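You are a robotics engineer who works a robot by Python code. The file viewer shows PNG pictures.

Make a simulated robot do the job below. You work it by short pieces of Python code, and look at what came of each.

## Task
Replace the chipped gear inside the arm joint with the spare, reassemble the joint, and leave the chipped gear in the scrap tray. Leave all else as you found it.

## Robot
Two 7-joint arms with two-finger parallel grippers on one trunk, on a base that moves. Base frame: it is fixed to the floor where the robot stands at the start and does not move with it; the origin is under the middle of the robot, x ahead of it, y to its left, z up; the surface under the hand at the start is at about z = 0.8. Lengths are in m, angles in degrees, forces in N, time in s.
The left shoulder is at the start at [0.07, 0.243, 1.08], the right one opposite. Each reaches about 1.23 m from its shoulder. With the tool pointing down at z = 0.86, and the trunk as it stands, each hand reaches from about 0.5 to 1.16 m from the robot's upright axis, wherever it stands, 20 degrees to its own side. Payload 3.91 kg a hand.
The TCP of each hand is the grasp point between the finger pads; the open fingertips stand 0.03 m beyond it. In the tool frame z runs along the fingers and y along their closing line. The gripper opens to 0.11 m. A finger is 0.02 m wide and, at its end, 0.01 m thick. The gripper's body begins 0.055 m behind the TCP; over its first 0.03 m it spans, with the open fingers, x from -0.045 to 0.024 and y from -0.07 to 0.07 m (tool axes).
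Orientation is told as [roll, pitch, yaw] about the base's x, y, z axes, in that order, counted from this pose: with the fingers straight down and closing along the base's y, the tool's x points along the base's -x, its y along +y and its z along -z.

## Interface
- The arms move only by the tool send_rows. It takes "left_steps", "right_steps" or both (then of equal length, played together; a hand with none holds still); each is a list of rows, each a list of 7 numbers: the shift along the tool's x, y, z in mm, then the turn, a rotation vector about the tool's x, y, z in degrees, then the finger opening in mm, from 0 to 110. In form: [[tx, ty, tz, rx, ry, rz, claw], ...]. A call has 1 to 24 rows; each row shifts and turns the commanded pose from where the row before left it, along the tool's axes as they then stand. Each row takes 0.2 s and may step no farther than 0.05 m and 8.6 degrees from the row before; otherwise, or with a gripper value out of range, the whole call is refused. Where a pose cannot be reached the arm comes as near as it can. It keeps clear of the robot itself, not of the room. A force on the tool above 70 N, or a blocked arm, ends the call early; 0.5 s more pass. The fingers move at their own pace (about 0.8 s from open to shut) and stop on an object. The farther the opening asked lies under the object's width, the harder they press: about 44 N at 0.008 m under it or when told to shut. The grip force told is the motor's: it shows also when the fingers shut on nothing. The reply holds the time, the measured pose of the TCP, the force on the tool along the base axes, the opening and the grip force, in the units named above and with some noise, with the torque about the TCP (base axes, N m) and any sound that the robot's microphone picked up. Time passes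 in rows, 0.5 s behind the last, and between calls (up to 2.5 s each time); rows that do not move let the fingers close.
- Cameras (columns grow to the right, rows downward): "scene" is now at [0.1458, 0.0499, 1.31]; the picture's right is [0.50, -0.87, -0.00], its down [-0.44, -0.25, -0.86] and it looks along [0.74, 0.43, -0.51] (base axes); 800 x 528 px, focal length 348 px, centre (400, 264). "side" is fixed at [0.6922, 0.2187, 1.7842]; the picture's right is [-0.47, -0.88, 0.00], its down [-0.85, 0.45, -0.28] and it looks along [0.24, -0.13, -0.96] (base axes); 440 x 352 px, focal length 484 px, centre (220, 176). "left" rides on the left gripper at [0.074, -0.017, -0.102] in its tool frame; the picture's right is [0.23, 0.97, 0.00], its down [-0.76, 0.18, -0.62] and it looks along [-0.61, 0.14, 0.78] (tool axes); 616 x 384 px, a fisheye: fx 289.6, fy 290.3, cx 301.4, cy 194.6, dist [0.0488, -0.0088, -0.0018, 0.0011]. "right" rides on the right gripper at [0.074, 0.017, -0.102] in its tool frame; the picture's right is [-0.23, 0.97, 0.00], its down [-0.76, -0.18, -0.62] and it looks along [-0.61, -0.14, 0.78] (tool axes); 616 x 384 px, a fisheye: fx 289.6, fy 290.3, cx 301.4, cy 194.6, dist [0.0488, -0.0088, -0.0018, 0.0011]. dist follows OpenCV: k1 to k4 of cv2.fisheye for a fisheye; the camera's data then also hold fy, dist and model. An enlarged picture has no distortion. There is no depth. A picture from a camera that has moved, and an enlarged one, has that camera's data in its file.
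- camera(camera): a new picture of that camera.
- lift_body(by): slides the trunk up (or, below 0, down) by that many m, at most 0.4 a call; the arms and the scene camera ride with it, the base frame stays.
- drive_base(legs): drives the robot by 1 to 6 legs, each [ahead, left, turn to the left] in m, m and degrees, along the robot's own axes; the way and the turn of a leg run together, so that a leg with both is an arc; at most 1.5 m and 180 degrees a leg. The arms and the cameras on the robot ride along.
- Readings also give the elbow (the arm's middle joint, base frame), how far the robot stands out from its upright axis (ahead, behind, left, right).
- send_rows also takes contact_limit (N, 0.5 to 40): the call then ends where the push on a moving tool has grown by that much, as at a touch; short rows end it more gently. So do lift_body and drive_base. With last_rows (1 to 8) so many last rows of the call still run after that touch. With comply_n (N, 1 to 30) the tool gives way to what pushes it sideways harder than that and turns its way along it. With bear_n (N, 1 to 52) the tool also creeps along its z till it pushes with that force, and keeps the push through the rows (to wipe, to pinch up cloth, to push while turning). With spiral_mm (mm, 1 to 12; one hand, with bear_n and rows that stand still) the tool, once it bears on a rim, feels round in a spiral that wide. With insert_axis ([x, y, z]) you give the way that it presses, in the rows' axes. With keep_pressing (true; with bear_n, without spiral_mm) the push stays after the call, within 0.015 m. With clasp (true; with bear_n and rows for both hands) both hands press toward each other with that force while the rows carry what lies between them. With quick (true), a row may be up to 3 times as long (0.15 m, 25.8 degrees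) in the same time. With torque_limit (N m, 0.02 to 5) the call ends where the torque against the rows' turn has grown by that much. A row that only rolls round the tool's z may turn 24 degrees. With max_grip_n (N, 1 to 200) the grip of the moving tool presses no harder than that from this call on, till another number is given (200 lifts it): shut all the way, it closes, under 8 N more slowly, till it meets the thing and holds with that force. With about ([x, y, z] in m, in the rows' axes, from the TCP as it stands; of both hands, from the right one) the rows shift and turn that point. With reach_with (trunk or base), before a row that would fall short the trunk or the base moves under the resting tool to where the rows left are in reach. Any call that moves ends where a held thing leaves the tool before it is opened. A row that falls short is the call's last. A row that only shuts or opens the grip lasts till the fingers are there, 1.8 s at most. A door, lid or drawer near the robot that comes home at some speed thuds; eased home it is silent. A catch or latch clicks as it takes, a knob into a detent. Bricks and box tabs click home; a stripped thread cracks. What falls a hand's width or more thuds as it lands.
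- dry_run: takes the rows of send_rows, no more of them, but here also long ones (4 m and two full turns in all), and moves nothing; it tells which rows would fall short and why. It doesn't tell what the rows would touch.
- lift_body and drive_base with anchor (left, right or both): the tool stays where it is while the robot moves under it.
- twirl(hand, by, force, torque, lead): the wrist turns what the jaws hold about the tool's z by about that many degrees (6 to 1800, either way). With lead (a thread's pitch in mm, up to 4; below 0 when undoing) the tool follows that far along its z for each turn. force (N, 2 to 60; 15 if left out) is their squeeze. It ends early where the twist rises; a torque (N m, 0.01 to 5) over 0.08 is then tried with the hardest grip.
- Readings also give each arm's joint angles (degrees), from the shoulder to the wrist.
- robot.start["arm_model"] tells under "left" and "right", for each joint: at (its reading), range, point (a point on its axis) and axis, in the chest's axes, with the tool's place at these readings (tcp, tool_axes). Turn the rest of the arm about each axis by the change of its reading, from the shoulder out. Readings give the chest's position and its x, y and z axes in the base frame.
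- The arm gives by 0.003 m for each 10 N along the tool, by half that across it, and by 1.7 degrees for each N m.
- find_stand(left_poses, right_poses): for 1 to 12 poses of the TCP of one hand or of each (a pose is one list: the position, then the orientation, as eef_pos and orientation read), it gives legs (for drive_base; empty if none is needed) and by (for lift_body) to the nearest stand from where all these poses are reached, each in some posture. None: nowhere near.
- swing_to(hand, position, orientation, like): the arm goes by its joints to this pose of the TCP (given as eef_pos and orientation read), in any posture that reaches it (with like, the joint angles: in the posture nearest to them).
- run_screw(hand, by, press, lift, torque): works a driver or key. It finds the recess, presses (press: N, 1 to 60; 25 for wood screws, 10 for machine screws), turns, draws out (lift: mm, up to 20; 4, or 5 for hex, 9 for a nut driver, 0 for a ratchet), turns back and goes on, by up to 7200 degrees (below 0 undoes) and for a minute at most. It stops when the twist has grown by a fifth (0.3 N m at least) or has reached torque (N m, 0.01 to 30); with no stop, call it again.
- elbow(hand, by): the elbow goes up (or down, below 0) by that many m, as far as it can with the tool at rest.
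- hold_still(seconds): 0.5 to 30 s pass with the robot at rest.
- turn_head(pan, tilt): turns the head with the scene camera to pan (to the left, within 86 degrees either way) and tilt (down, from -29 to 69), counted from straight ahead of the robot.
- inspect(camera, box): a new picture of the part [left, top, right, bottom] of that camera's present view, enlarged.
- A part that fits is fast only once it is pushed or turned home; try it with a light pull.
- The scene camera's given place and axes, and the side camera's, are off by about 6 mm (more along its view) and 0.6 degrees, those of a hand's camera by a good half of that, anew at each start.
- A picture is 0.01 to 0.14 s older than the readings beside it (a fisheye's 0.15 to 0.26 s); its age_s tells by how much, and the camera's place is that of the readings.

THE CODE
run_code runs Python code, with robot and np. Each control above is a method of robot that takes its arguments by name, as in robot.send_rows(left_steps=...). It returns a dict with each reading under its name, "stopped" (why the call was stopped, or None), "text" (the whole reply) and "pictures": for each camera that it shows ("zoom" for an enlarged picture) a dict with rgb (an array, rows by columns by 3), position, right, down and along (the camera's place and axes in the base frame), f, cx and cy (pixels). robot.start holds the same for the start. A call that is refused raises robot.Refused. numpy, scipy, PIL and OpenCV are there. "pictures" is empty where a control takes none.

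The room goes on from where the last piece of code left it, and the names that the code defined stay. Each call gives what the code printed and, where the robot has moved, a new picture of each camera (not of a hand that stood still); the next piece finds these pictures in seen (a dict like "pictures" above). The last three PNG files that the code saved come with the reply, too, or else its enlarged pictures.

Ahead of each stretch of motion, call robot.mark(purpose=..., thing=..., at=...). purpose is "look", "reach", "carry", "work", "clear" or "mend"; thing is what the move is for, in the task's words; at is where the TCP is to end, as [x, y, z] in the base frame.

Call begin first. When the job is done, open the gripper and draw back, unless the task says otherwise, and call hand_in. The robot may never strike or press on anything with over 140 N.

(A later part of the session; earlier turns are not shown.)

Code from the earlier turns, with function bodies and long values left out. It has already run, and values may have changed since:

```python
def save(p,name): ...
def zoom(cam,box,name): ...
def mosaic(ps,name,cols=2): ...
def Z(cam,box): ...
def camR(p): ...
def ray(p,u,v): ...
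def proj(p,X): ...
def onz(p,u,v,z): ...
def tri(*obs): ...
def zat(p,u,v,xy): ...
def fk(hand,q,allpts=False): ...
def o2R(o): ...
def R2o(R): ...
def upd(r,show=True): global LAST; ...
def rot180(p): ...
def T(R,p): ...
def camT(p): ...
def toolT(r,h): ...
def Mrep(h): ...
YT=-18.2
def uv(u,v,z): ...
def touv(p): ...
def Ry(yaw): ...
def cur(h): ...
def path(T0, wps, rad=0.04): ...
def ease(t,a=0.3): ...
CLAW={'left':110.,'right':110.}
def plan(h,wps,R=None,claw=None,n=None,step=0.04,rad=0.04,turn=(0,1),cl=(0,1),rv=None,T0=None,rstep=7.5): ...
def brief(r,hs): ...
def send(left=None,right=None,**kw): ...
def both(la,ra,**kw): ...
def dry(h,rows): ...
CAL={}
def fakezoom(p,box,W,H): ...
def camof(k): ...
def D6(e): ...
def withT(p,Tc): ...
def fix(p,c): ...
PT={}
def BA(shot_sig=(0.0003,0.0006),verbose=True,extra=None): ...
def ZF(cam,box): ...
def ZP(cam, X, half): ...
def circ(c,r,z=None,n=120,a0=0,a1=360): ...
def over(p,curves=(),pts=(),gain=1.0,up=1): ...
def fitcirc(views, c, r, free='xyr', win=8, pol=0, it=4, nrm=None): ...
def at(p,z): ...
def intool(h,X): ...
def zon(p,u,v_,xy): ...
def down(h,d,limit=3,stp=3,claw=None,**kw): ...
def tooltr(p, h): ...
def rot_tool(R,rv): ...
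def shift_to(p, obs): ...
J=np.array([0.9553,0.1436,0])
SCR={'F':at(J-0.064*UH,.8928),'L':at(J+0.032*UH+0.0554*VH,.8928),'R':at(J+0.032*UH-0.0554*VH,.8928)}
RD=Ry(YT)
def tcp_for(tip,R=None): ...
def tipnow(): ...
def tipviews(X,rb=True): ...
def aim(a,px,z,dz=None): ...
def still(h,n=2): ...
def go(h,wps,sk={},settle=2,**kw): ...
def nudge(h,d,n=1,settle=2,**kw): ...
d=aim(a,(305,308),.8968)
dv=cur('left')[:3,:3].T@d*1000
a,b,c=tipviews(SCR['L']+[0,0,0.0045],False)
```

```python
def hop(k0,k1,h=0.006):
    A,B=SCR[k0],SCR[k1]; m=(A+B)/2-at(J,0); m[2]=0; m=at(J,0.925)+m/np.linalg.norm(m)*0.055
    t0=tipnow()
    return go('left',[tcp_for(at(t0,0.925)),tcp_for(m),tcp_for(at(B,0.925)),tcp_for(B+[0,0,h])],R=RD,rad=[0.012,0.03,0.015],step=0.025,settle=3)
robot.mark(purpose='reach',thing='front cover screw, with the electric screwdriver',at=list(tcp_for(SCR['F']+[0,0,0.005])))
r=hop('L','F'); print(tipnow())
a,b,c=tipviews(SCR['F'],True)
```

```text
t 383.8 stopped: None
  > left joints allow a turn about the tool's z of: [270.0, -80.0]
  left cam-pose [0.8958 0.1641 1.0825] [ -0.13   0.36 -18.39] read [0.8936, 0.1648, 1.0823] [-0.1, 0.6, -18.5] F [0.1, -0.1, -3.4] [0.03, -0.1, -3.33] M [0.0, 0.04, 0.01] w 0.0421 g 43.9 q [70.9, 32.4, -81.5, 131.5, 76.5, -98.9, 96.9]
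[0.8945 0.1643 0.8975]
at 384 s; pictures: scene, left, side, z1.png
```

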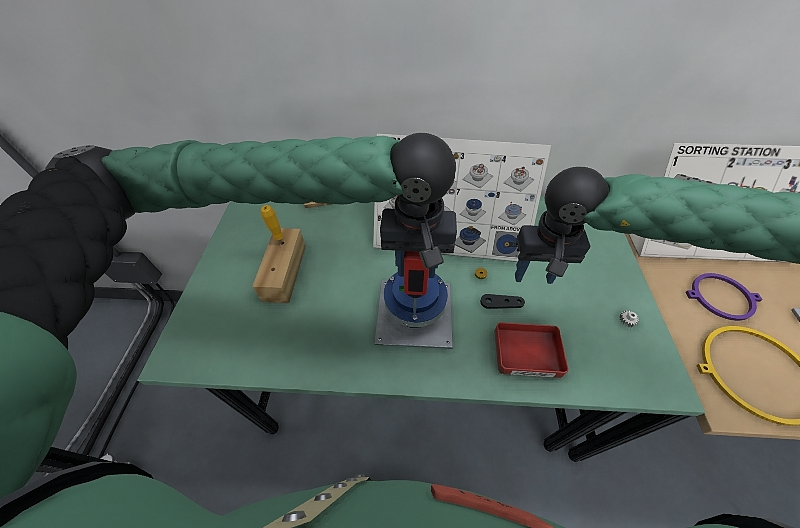

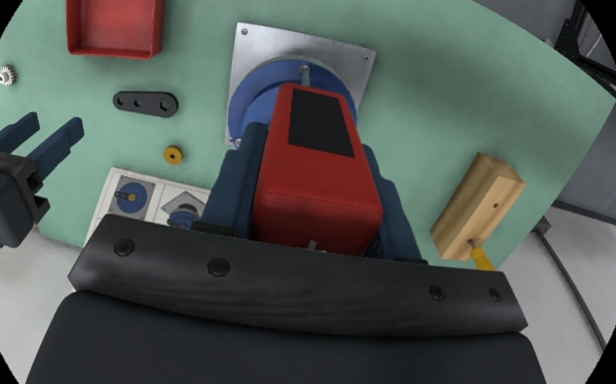

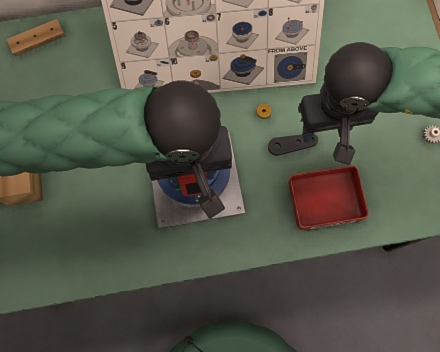

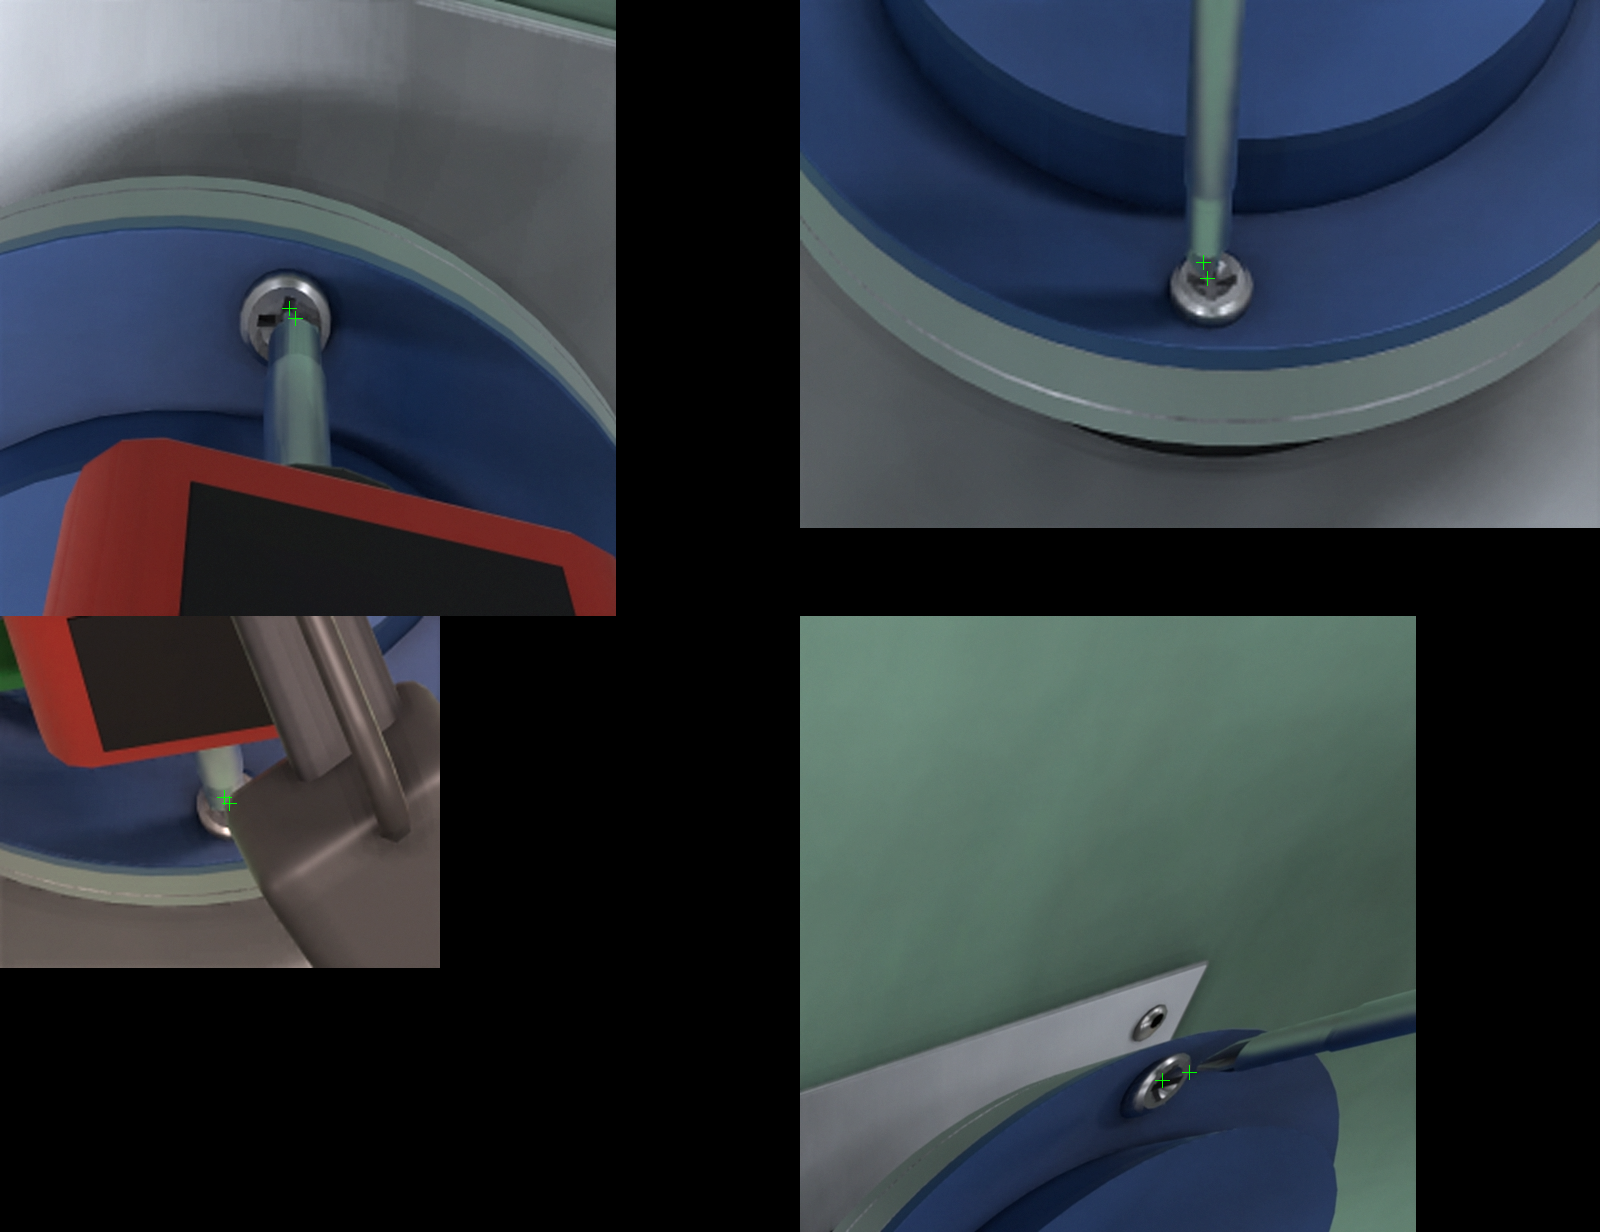

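```python
def set_in(a,px,zhead,depth=0.0015):
    d=aim(a,px,zhead); dv=cur('left')[:3,:3].T@d*1000; H=(tipnow()[2]-zhead+depth)*1000; n=max(3,int(H/1.5))
    return send(left=[[float(dv[0]),float(dv[1]),0.5,0,0,0,0]]+[[0,0,(H-0.5)/n,0,0,0,0]]*n)
robot.mark(purpose='work',thing='front cover screw: undo it',at=list(tcp_for(SCR['F'])))
r=set_in(a,(285,322),.8922)
r=send(left=still('left',20),bear_n=18); print(tipnow())
a,b,c=tipviews(SCR['F'],True)
```

```text
aim error mm (uv) [ 1.9434 -0.7134 -5.2588]
t 385.1 stopped: None
  > left joints allow a turn about the tool's z of: [270.0, -80.0]
  left cam-pose [0.8969 0.163  1.0765] [ -0.15   0.32 -18.34] read [0.8953, 0.1631, 1.0764] [-0.1, 0.6, -18.5] F [0.2, -0.1, -3.4]  M [-0.03, 0.03, 0.0] w 0.0421 g 44.1 q [70.6, 32.3, -81.8, 131.0, 75.9, -98.6, 96.6]
t 389.3 stopped: None
  > left joints allow a turn about the tool's z of: [270.0, -80.0]
  left cam-pose [0.8969 0.1619 1.0808] [ -0.21   0.58 -18.53] read [0.8974, 0.1619, 1.0807] [-0.3, 0.7, -18.5] F [-1.1, 0.8, 12.7] [-0.71, 0.96, 15.59] M [0.13, 0.09, -0.01] w 0.0421 g 44.3 q [70.6, 32.3, -81.4, 130.8, 76.4, -98.7, 96.3]
[0.8948 0.1622 0.8958]
at 397 s; pictures: scene, left, side, z1.png
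```

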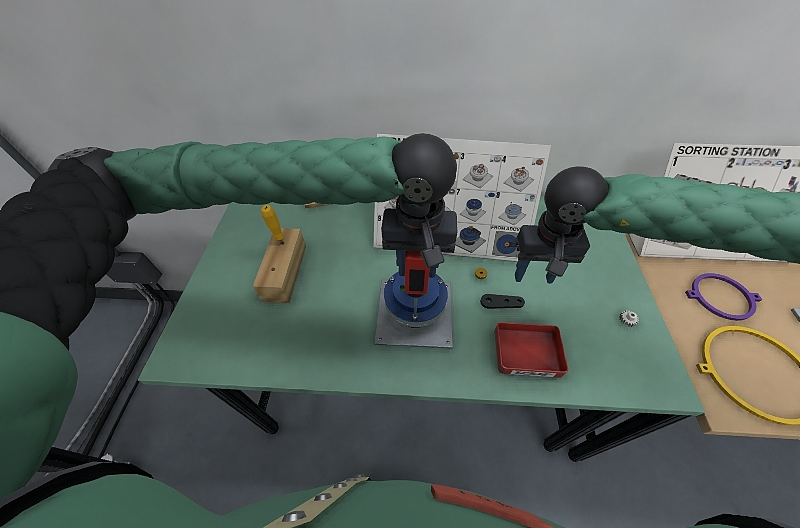

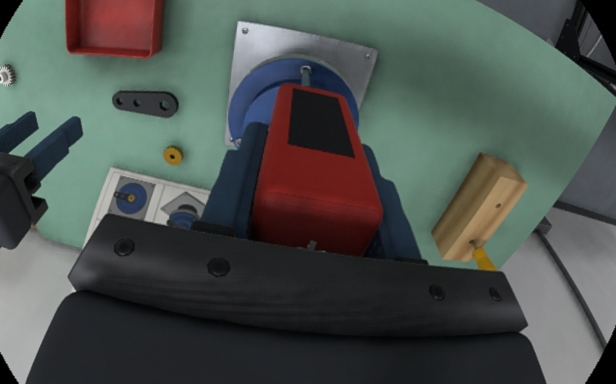

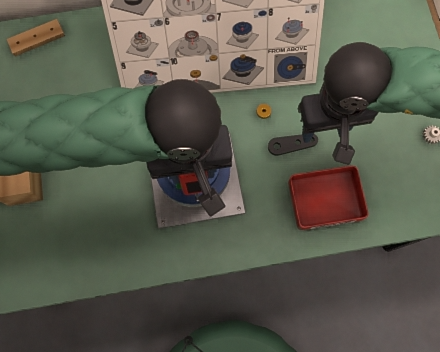

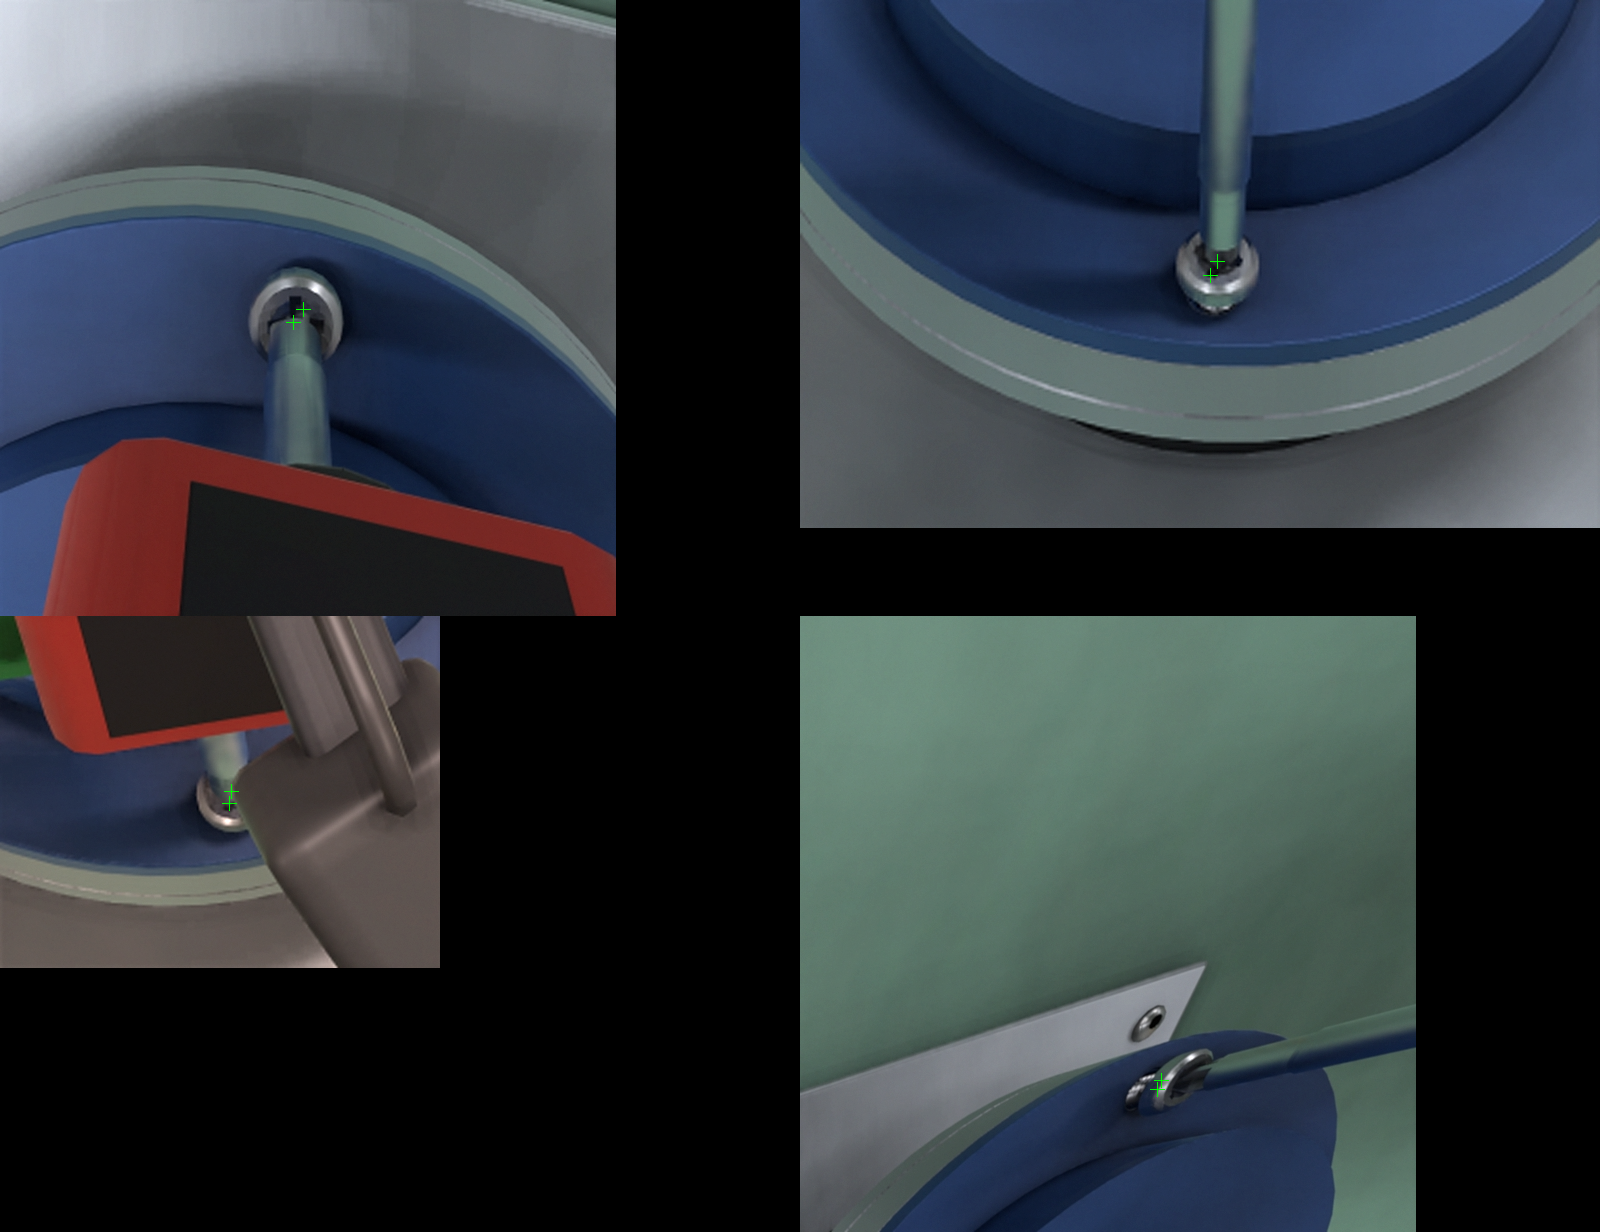

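```python
robot.mark(purpose='clear',thing='front cover screw',at=list(tcp_for(SCR['F']+[0,0,0.012])))
r=send(left=[[0.3,0.2,-1.5,0,0,0,0]]*3+[[0,0,-1,0,0,0,0]]*10+still('left',2)); print(tipnow())
a,b,c=tipviews(SCR['F'],True)
```

```text
t 401.6 stopped: None
  > left joints allow a turn about the tool's z of: [270.0, -80.0]
  left cam-pose [0.8971 0.1622 1.0872] [ -0.12   0.49 -18.34] read [0.8957, 0.1623, 1.0883] [-0.1, 0.6, -18.5] F [0.2, -0.7, -2.1] [-0.51, 0.05, -3.16] M [0.01, -0.04, 0.0] w 0.0421 g 43.5 q [71.1, 32.2, -81.0, 131.3, 77.0, -99.3, 96.9]
[0.8954 0.1626 0.9022]
at 402 s; pictures: scene, left, side, z1.png
```

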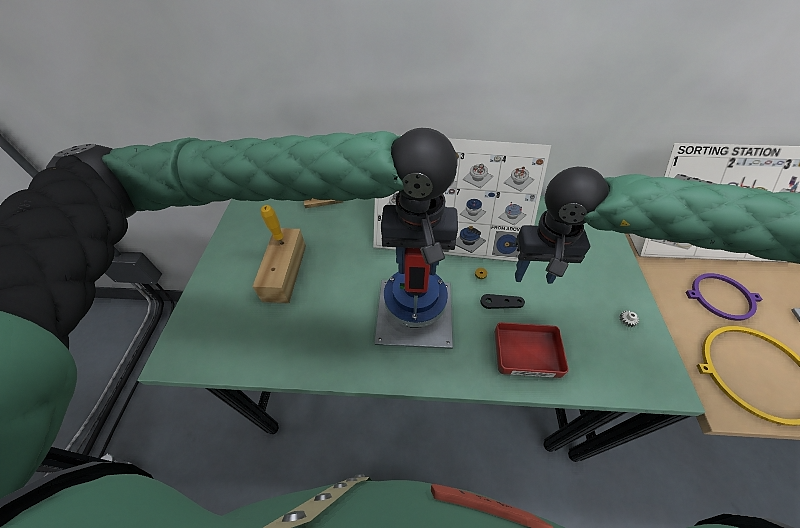

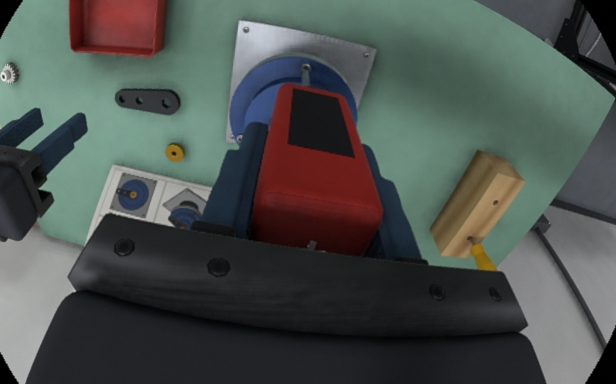

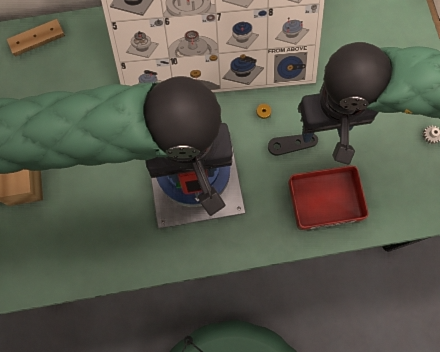

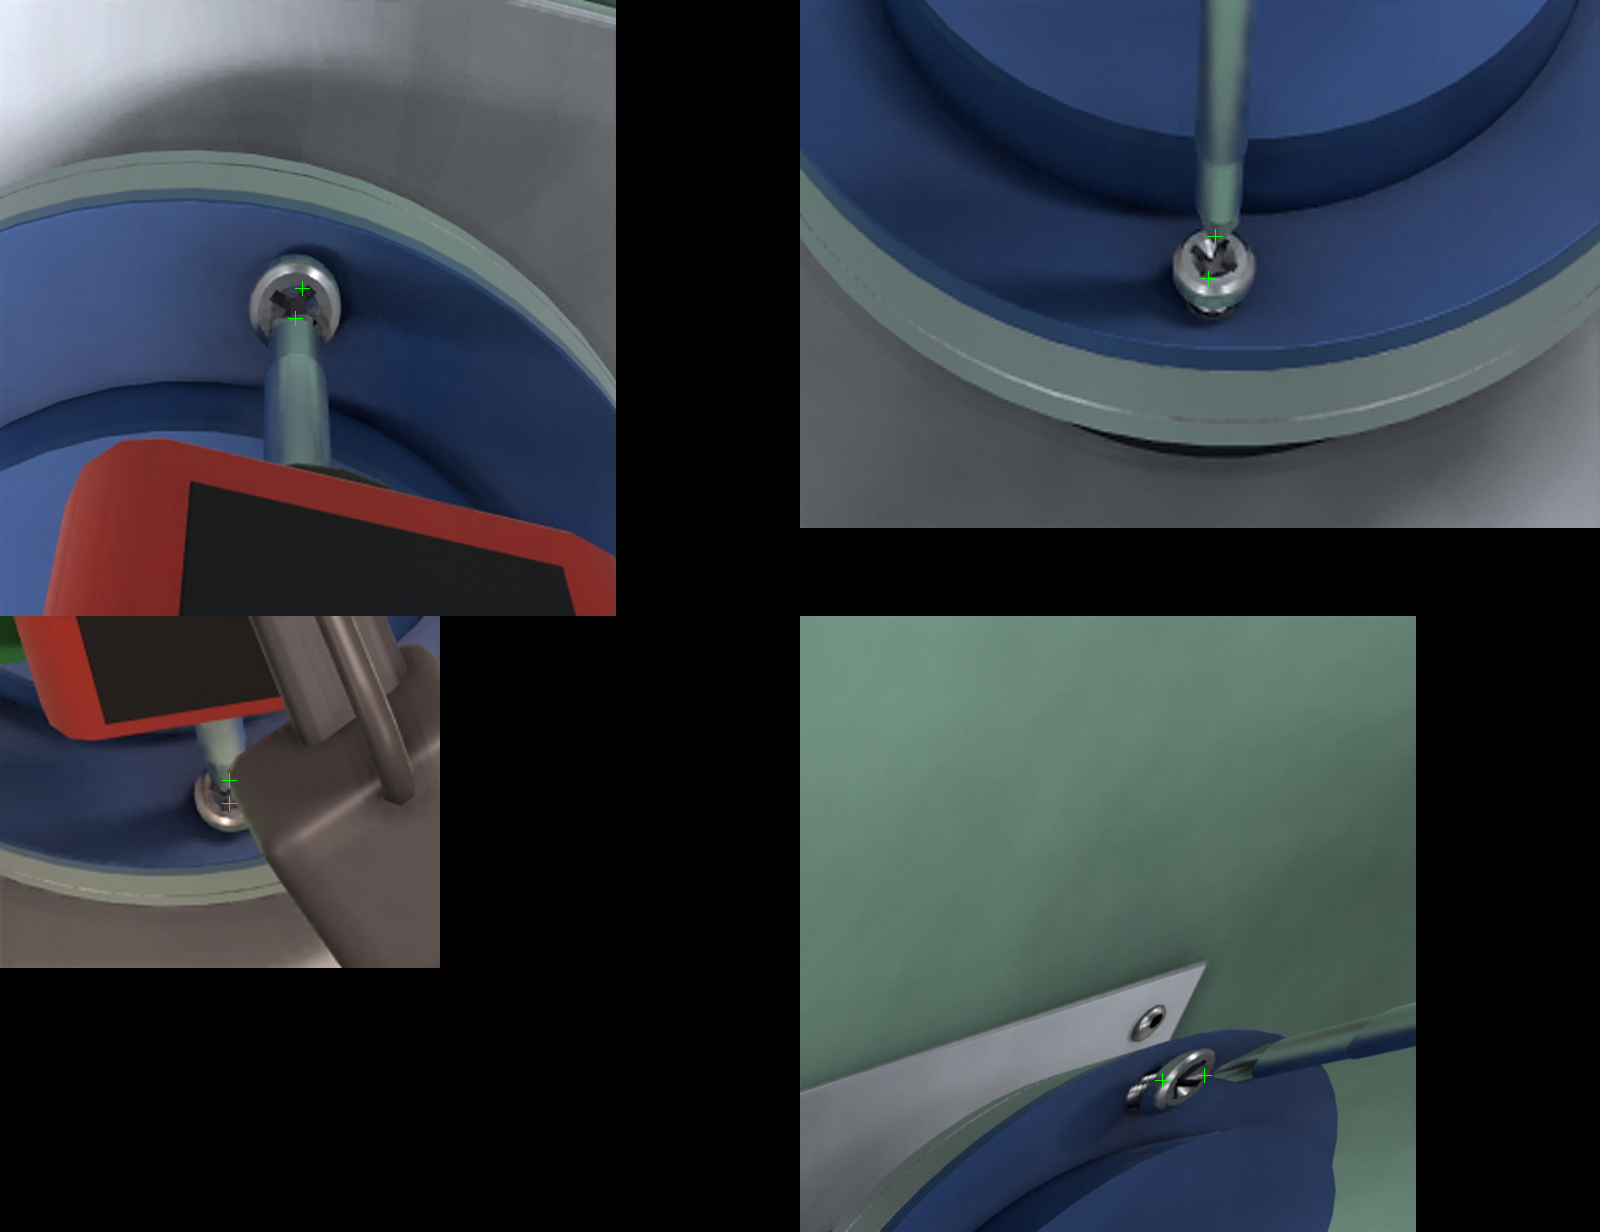

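```python
robot.mark(purpose='reach',thing='right cover screw, with the electric screwdriver',at=list(tcp_for(SCR['R']+[0,0,0.005])))
r=hop('F','R'); print(tipnow())
a,b,c=tipviews(SCR['R'],True)
sc=ZP('scene',at(J,.9),30); save(sc,'z2.png')
```

```text
t 404.1 stopped: None
  > left joints allow a turn about the tool's z of: [260.0, -90.0]
  left cam-pose [0.9699 0.0809 1.0843] [  0.03  -0.03 -18.35] read [0.9698, 0.0817, 1.0845] [0.0, 0.1, -18.4] F [-0.2, -0.6, -3.9] [-0.08, -0.07, -3.39] M [0.01, -0.01, 0.0] w 0.0421 g 43.4 q [72.5, 26.0, -80.7, 117.3, 76.1, -98.3, 89.2]
[0.9699 0.0812 0.8993]
at 404 s; pictures: scene, left, side, z1.png, z2.png
```

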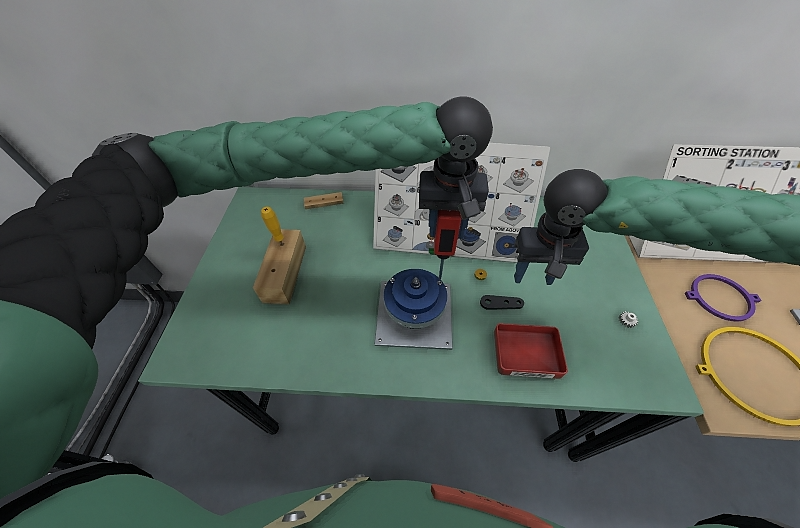

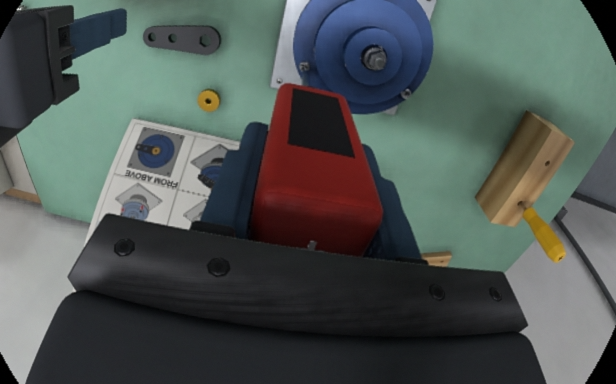

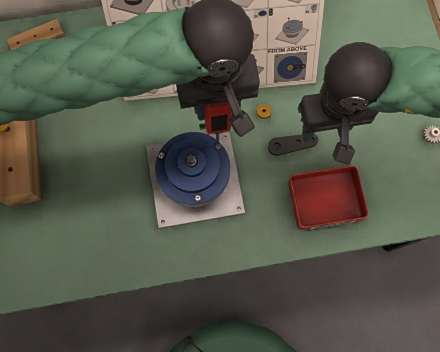

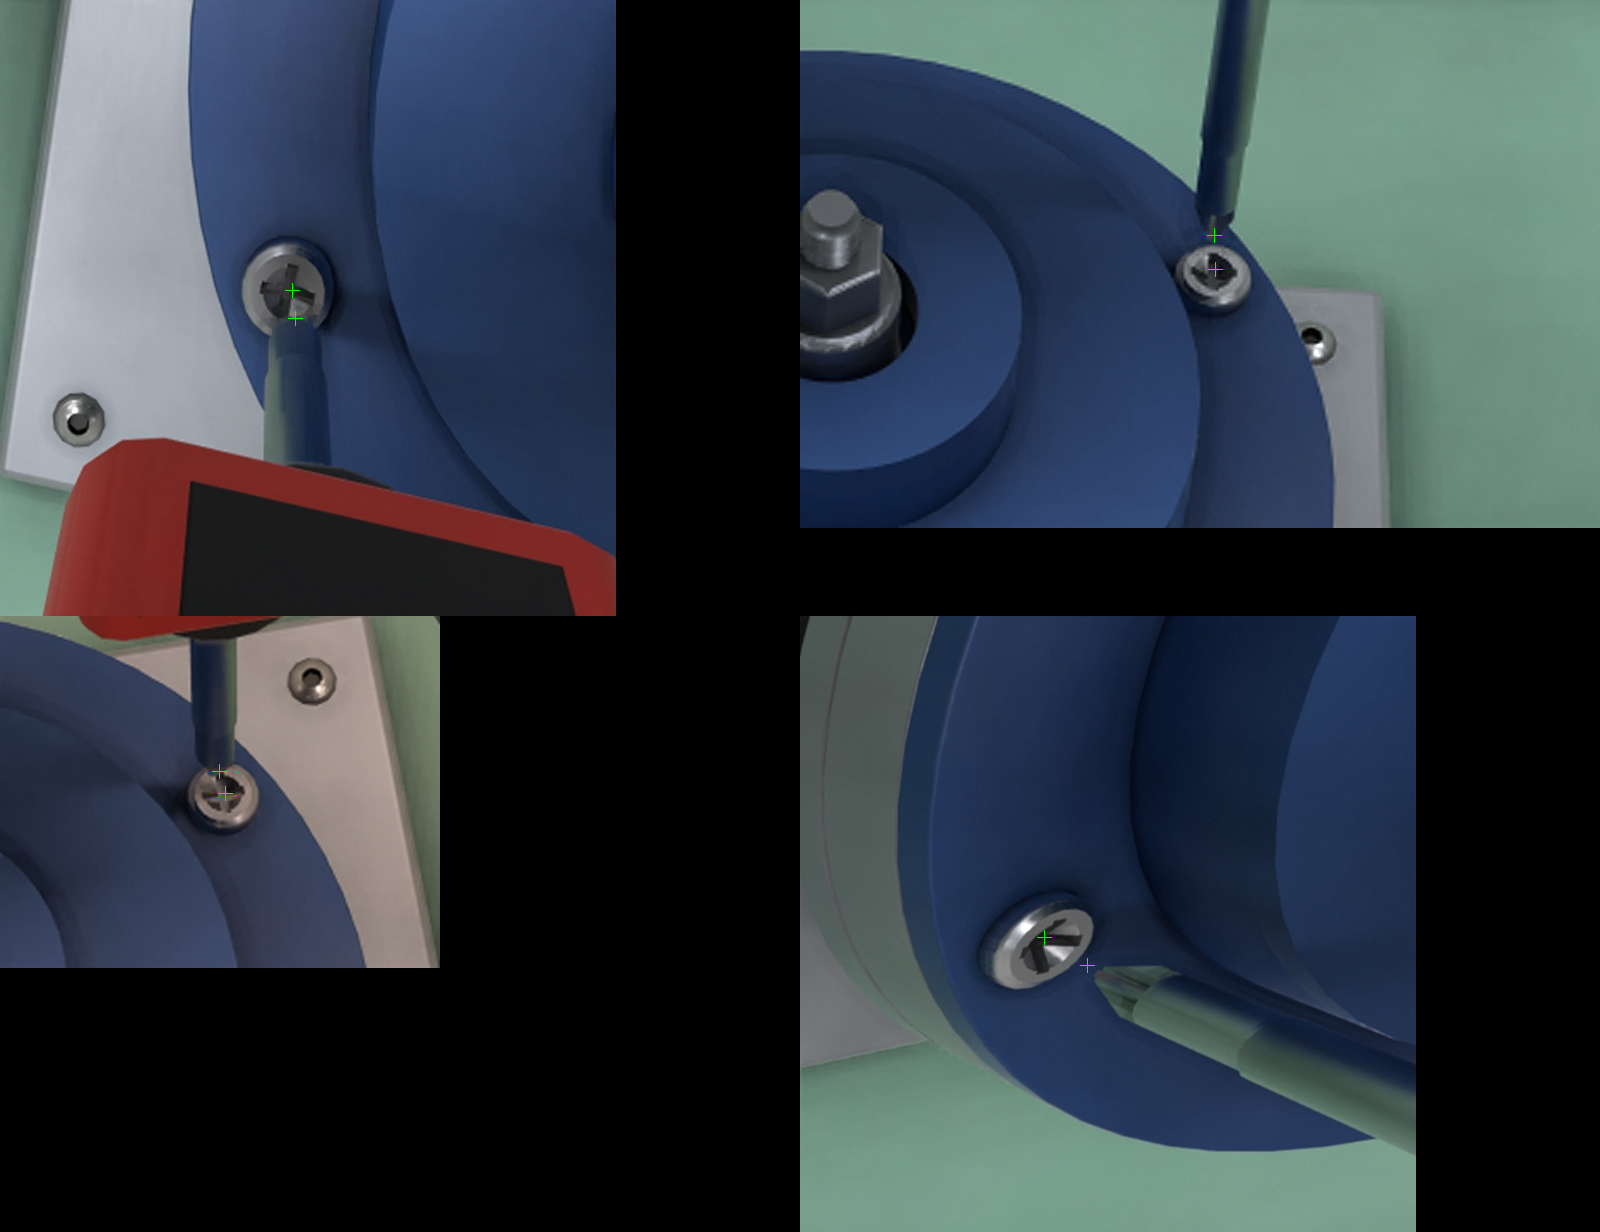

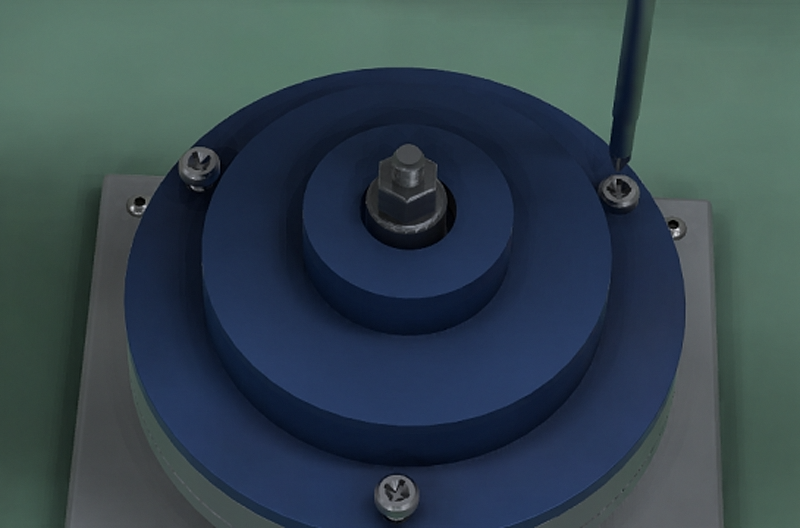

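```python
robot.mark(purpose='work',thing='right cover screw: undo it',at=list(tcp_for(SCR['R'])))
r=set_in(a,(287,294),.8922)
r=send(left=still('left',24),bear_n=18); print(tipnow())
robot.mark(purpose='clear',thing='right cover screw',at=list(tcp_for(SCR['R']+[0,0,0.02])))
r=send(left=[[0,0,-2,0,0,0,0]]*5+[[0,0,-4,0,0,0,0]]*3+still('left',2)); print(tipnow())
sc=ZP('scene',at(J,.9),31); sd=ZP('side',at(J,.9),40); rr=ZF('right',[495,0,616,140]); ll=ZF('left',[290,0,440,125])
mosaic([sc,sd,rr,ll],'z1.png')
```

```text
aim error mm (uv) [-0.6557 -1.0533 -7.095 ]
t 405.5 stopped: None
  > left joints allow a turn about the tool's z of: [260.0, -90.0]
  left cam-pose [0.9656 0.0807 1.0757] [  0.15  -0.15 -18.4 ] read [0.967, 0.081, 1.0778] [0.3, 0.0, -18.4] F [-0.7, -0.5, -1.8]  M [0.11, -0.07, 0.0] w 0.0421 g 43.7 q [72.0, 25.8, -81.2, 117.4, 75.2, -98.1, 89.4]
t 410.5 stopped: None
  > left joints allow a turn about the tool's z of: [260.0, -90.0]
  left cam-pose [0.9671 0.0802 1.0793] [  0.24  -0.29 -18.42] read [0.9673, 0.0811, 1.0791] [0.4, -0.3, -18.4] F [0.9, -0.5, 14.8] [0.57, 0.95, 15.18] M [0.19, -0.11, 0.0] w 0.0421 g 44.2 q [72.1, 25.7, -81.0, 117.2, 75.4, -98.3, 89.3]
[0.9681 0.081  0.8942]
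t 414.4 stopped: None
  > left joints allow a turn about the tool's z of: [260.0, -80.0]
  left cam-pose [0.9659 0.0808 1.0951] [  0.01   0.03 -18.35] read [0.9658, 0.0808, 1.0956] [0.0, 0.0, -18.4] F [0.3, 0.7, -3.1] [-0.12, 0.31, -2.67] M [-0.01, 0.01, 0.0] w 0.0421 g 44.3 q [72.7, 25.6, -80.0, 117.7, 76.8, -99.1, 89.8]
[0.9658 0.0811 0.91  ]
at 414 s; pictures: scene, left, side, z1.png
```

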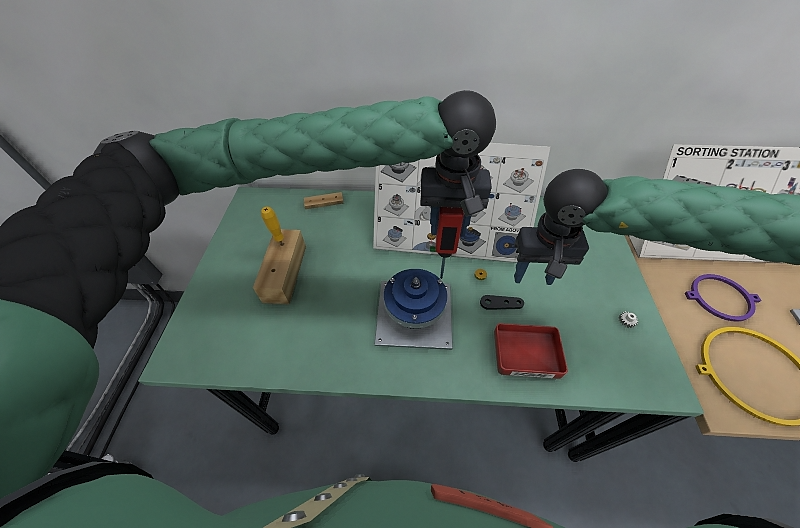

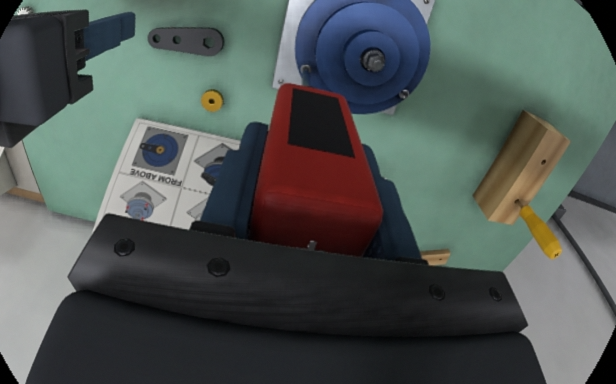

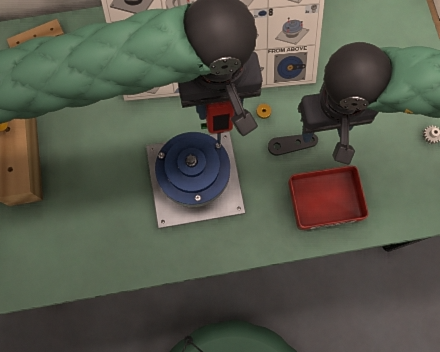

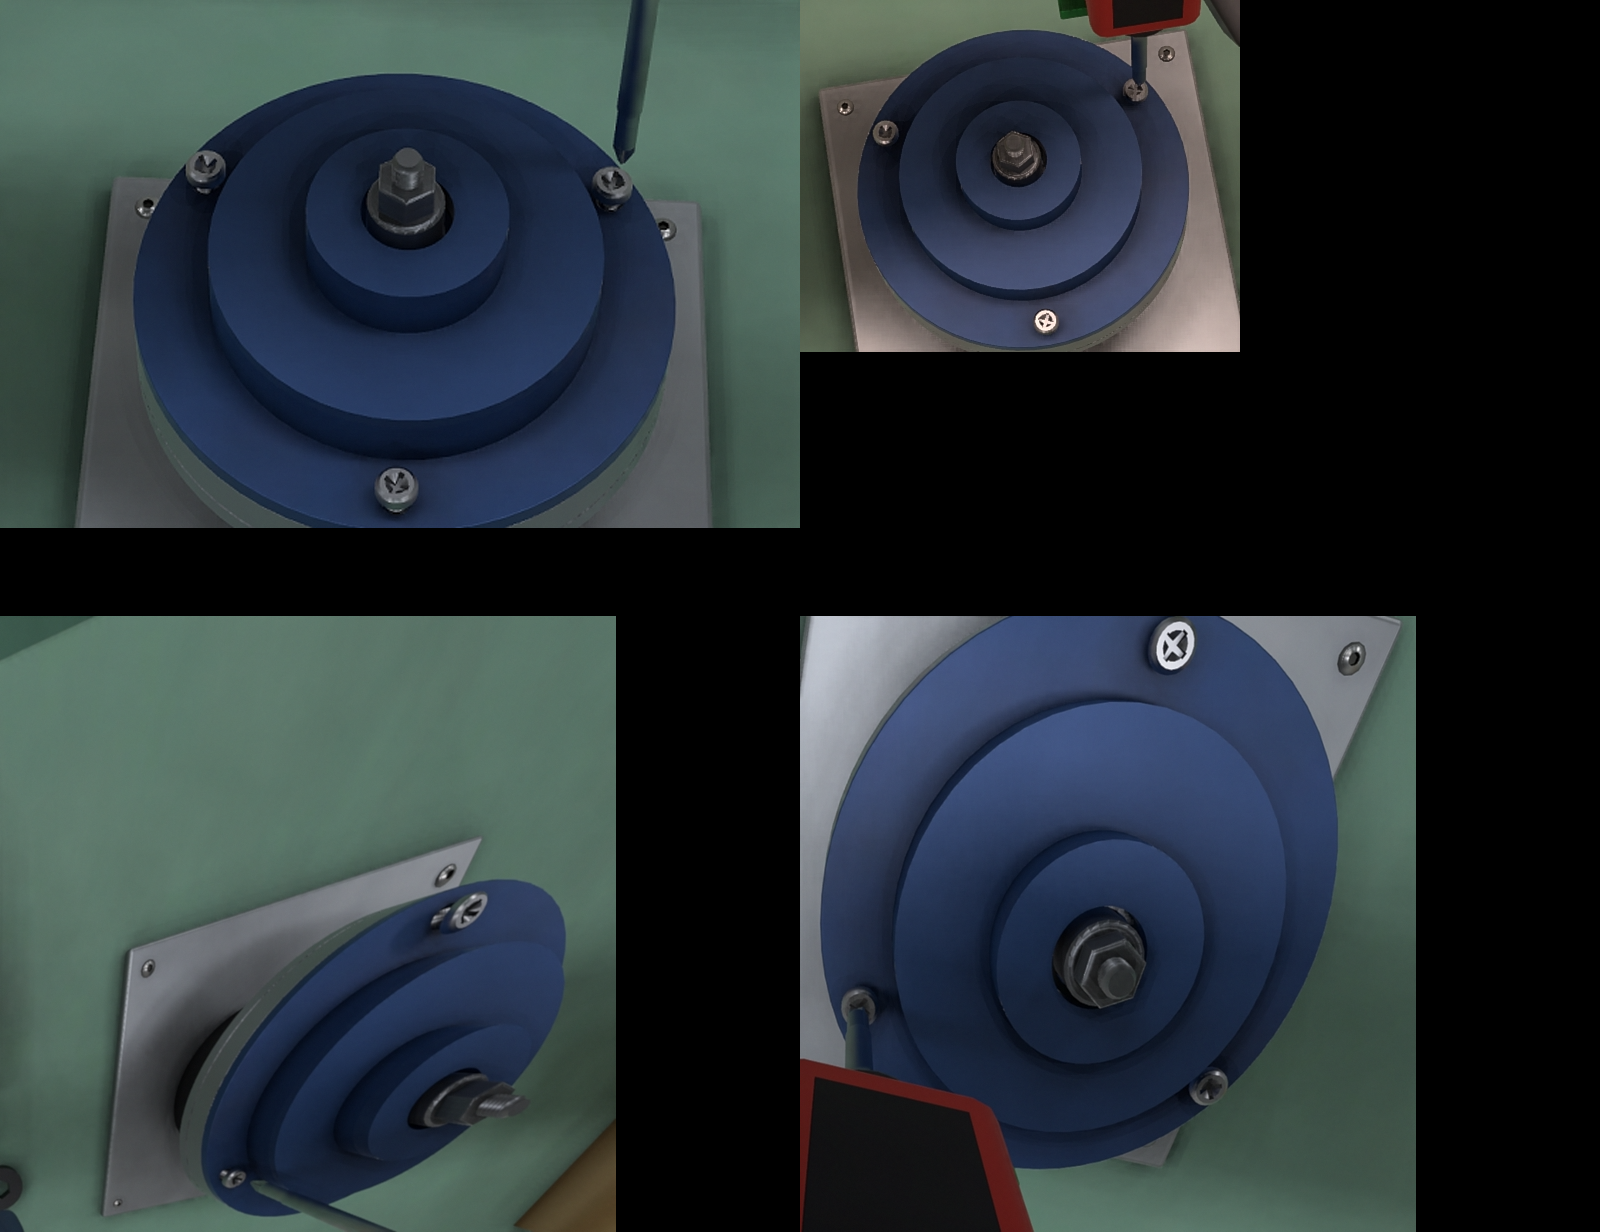

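```python
LWAIT=uv(0.80,0.68,0.95)
robot.mark(purpose='clear',thing='electric screwdriver: hold it aside',at=list(tcp_for(LWAIT)))
t0=tipnow()
r=go('left',[tcp_for(at(t0,0.975)),tcp_for(at(LWAIT,0.975))],R=RD,rad=0.04,settle=0)
robot.mark(purpose='reach',thing='cover of the arm joint',at=list(at(J,0.942)))
r=go('right',[at(J,1.005),at(J,0.975)],R=Ry(YT),claw=70,rad=0.03,settle=3)
v=ZF('right',[170,0,440,200]); CAL['r6_joint']=Z('right',[170,0,440,200])
for nm,z,rr_,arcs in [('hub',.9263,.026,[(v,0,360)]),('step',.9097,.0516,[(v,0,360)]),('flange',.8893,.072,[(v,-60,240)])]:
    c,r_,e=fitcirc(arcs,at(J,z),rr_,'xyr'); print(nm,c,r_,e,intool('right',c)*1000)
save({'rgb':over(v,[circ(J,.026,.9263),circ(J,.0516,.9097),circ(J,.072,.8893)],gain=1.3)},'z1.png')
```

```text
t 418.3 stopped: None
  > left joints allow a turn about the tool's z of: [240.0, -90.0]
  left cam-pose [0.9729 0.3942 1.1599] [ -0.11  -0.06 -18.29] read [0.9734, 0.3944, 1.1601] [0.0, 0.0, -18.4] F [0.2, 0.1, -3.2]  M [-0.05, -0.01, 0.01] w 0.0421 g 44.2 q [75.7, 64.4, -75.2, 139.8, 87.1, -95.8, 74.5]
t 421.0 stopped: None
  > right joints allow a turn about the tool's z of: [280.0, -80.0]
  right cam-pose [0.9522 0.1452 0.976 ] [  0.03  -0.26 -17.99] read [0.9503, 0.1459, 0.9753] [-0.2, -0.1, -17.8] F [-0.6, -0.3, -0.7] [-0.13, -0.01, 0.11] M [0.01, -0.05, 0.01] w 0.0699 g 0.0 q [71.0, 31.9, -92.5, 121.2, -110.9, 87.7, -90.8]
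hub [0.9574 0.143  0.9263] 0.02618623074033648 0.24658162019943197 [-5.4548 -0.4802 49.7465]
step [0.9572 0.1431 0.9097] 0.05166567729434105 0.26414376842522 [-5.1374 -0.4246 66.3453]
flange [0.9572 0.1432 0.8893] 0.07213078395758099 0.23263040263643103 [-5.0157 -0.3775 86.745 ]
at 421 s; pictures: scene, right, left, side, z1.png
```

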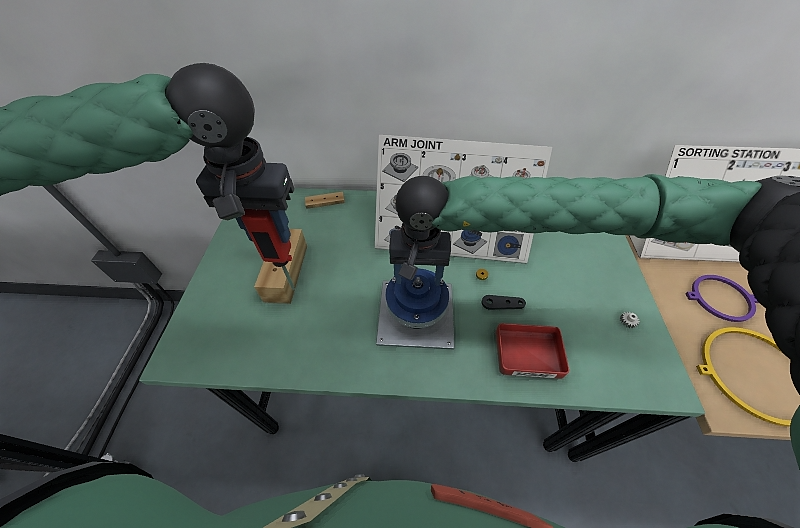

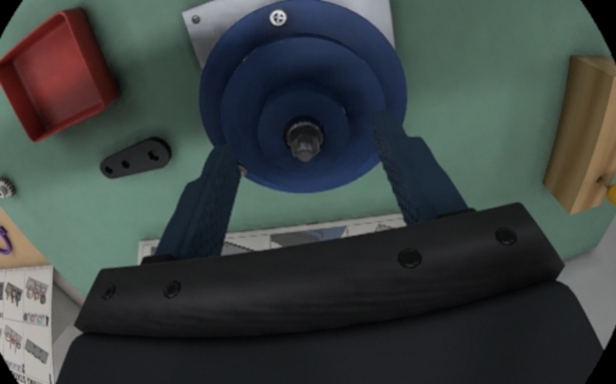

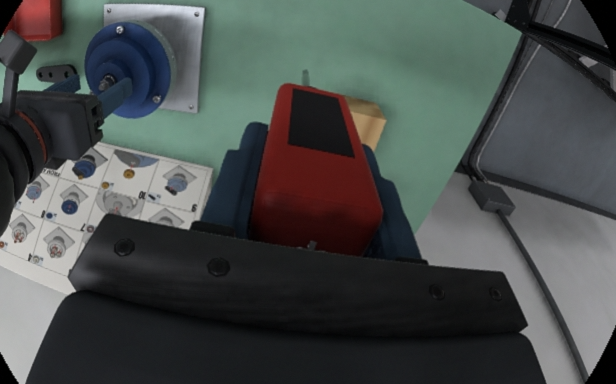

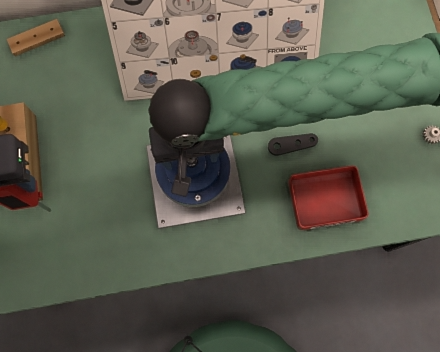

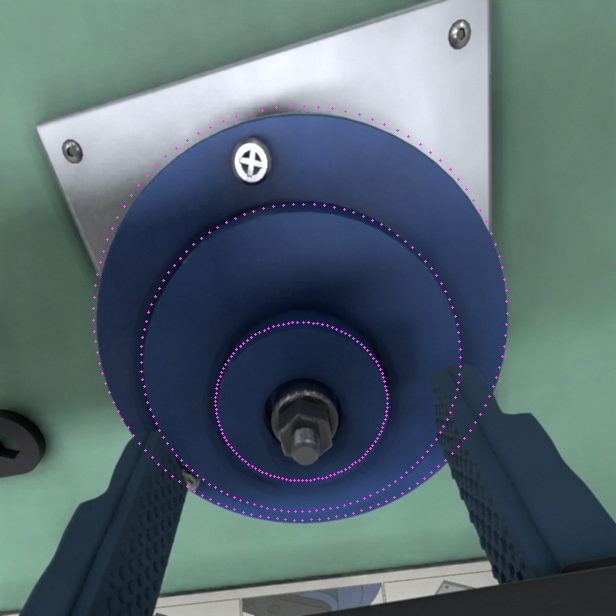

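```python
print('bolts',onz(v,72,151,.808)-PT['fr'],onz(v,460,34,.8075)-PT['fl'])
c=at([0.9573,0.1431],0.9425)
robot.mark(purpose='reach',thing='cover of the arm joint',at=list(c))
r=go('right',[at(c,0.962),c],R=Ry(YT),step=0.012,rad=0.008,settle=2)
def coverfit(dz=0,box=[150,10,460,230],c0=None):
    v=ZF('right',box); c0=cur('right')[:3,3] if c0 is None else c0; out=[]
    for nm,z,rr_,arcs in [('hub',.9263,.026,[(v,-50,50),(v,130,230)]),('step',.9097,.0516,[(v,120,240)]),('flange',.8893,.072,[(v,100,260)])]:
        c,r_,e=fitcirc(arcs,at(c0,z+dz),rr_,'xy' if nm!='hub' else 'xyr'); print(nm,c,r_,e,intool('right',c)*1000); out.append(circ(c,r_))
    return v,out
v,o=coverfit()
r=send(right=[[0,0,0,0,0,0,0]]+[[0,0,0,0,0,0,0]]*2)
COV_T0=cur('right'); COVPIC=ZF('right',[150,10,460,230])
robot.mark(purpose='carry',thing='cover: lift it off',at=list(COV_T0[:3,3]+[0,0,0.02]))
r=down('right',-18,limit=14,stp=-1.5)
mosaic([over(v,o),Z('right',[150,10,460,230]),ZP('scene',at(J,.9),36),ZF('left',[70,5,210,130])],'z1.png')
```

```text
bolts [ 0.0016 -0.0004  0.    ] [0.0022 0.0001 0.0002]
t 422.5 stopped: None
  > right joints allow a turn about the tool's z of: [280.0, -80.0]
  right cam-pose [0.9583 0.1426 0.9417] [ -0.04  -0.12 -17.84] read [0.9573, 0.1425, 0.9422] [-0.2, -0.1, -17.8] F [-0.5, -0.5, 0.4] [-0.17, 0.01, 0.18] M [0.0, 0.0, 0.0] w 0.0699 g 0.1 q [69.2, 31.6, -93.9, 118.7, -113.4, 85.7, -92.2]
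hub [0.9583 0.1426 0.9263] 0.027790494729735465 0.9177791650118192 [ 0.0101 -0.0435 15.3724]
step [0.9562 0.1434 0.9097] 0.0516 0.2503475535282511 [ 2.3395  0.0662 31.9673]
flange [0.956  0.1435 0.8893] 0.072 0.2551872679853286 [ 2.6431  0.2022 52.3666]
t 423.5 stopped: None
  > right joints allow a turn about the tool's z of: [280.0, -80.0]
  right cam-pose [0.9575 0.1429 0.9412] [ -0.04  -0.   -17.9 ] read [0.9564, 0.1427, 0.9424] [-0.2, 0.0, -17.8] F [-0.8, 2.0, 4.3] [-0.28, 0.2, 0.57] M [-0.12, -0.06, 0.04] w 0.0517 g 43.9 q [69.2, 31.7, -93.9, 118.7, -113.2, 85.8, -92.3]
t 426.2 stopped: None
  > right joints allow a turn about the tool's z of: [280.0, -80.0]
  right cam-pose [0.9586 0.1426 0.9595] [ -0.21  -0.16 -17.75] read [0.9569, 0.1415, 0.9601] [-0.3, 0.0, -17.8] F [0.4, 0.4, -2.5]  M [0.01, 0.0, -0.03] w 0.0517 g 44.3 q [70.3, 31.9, -93.0, 119.6, -111.8, 86.8, -92.0]
at 426 s; pictures: scene, right, side, z1.png
```

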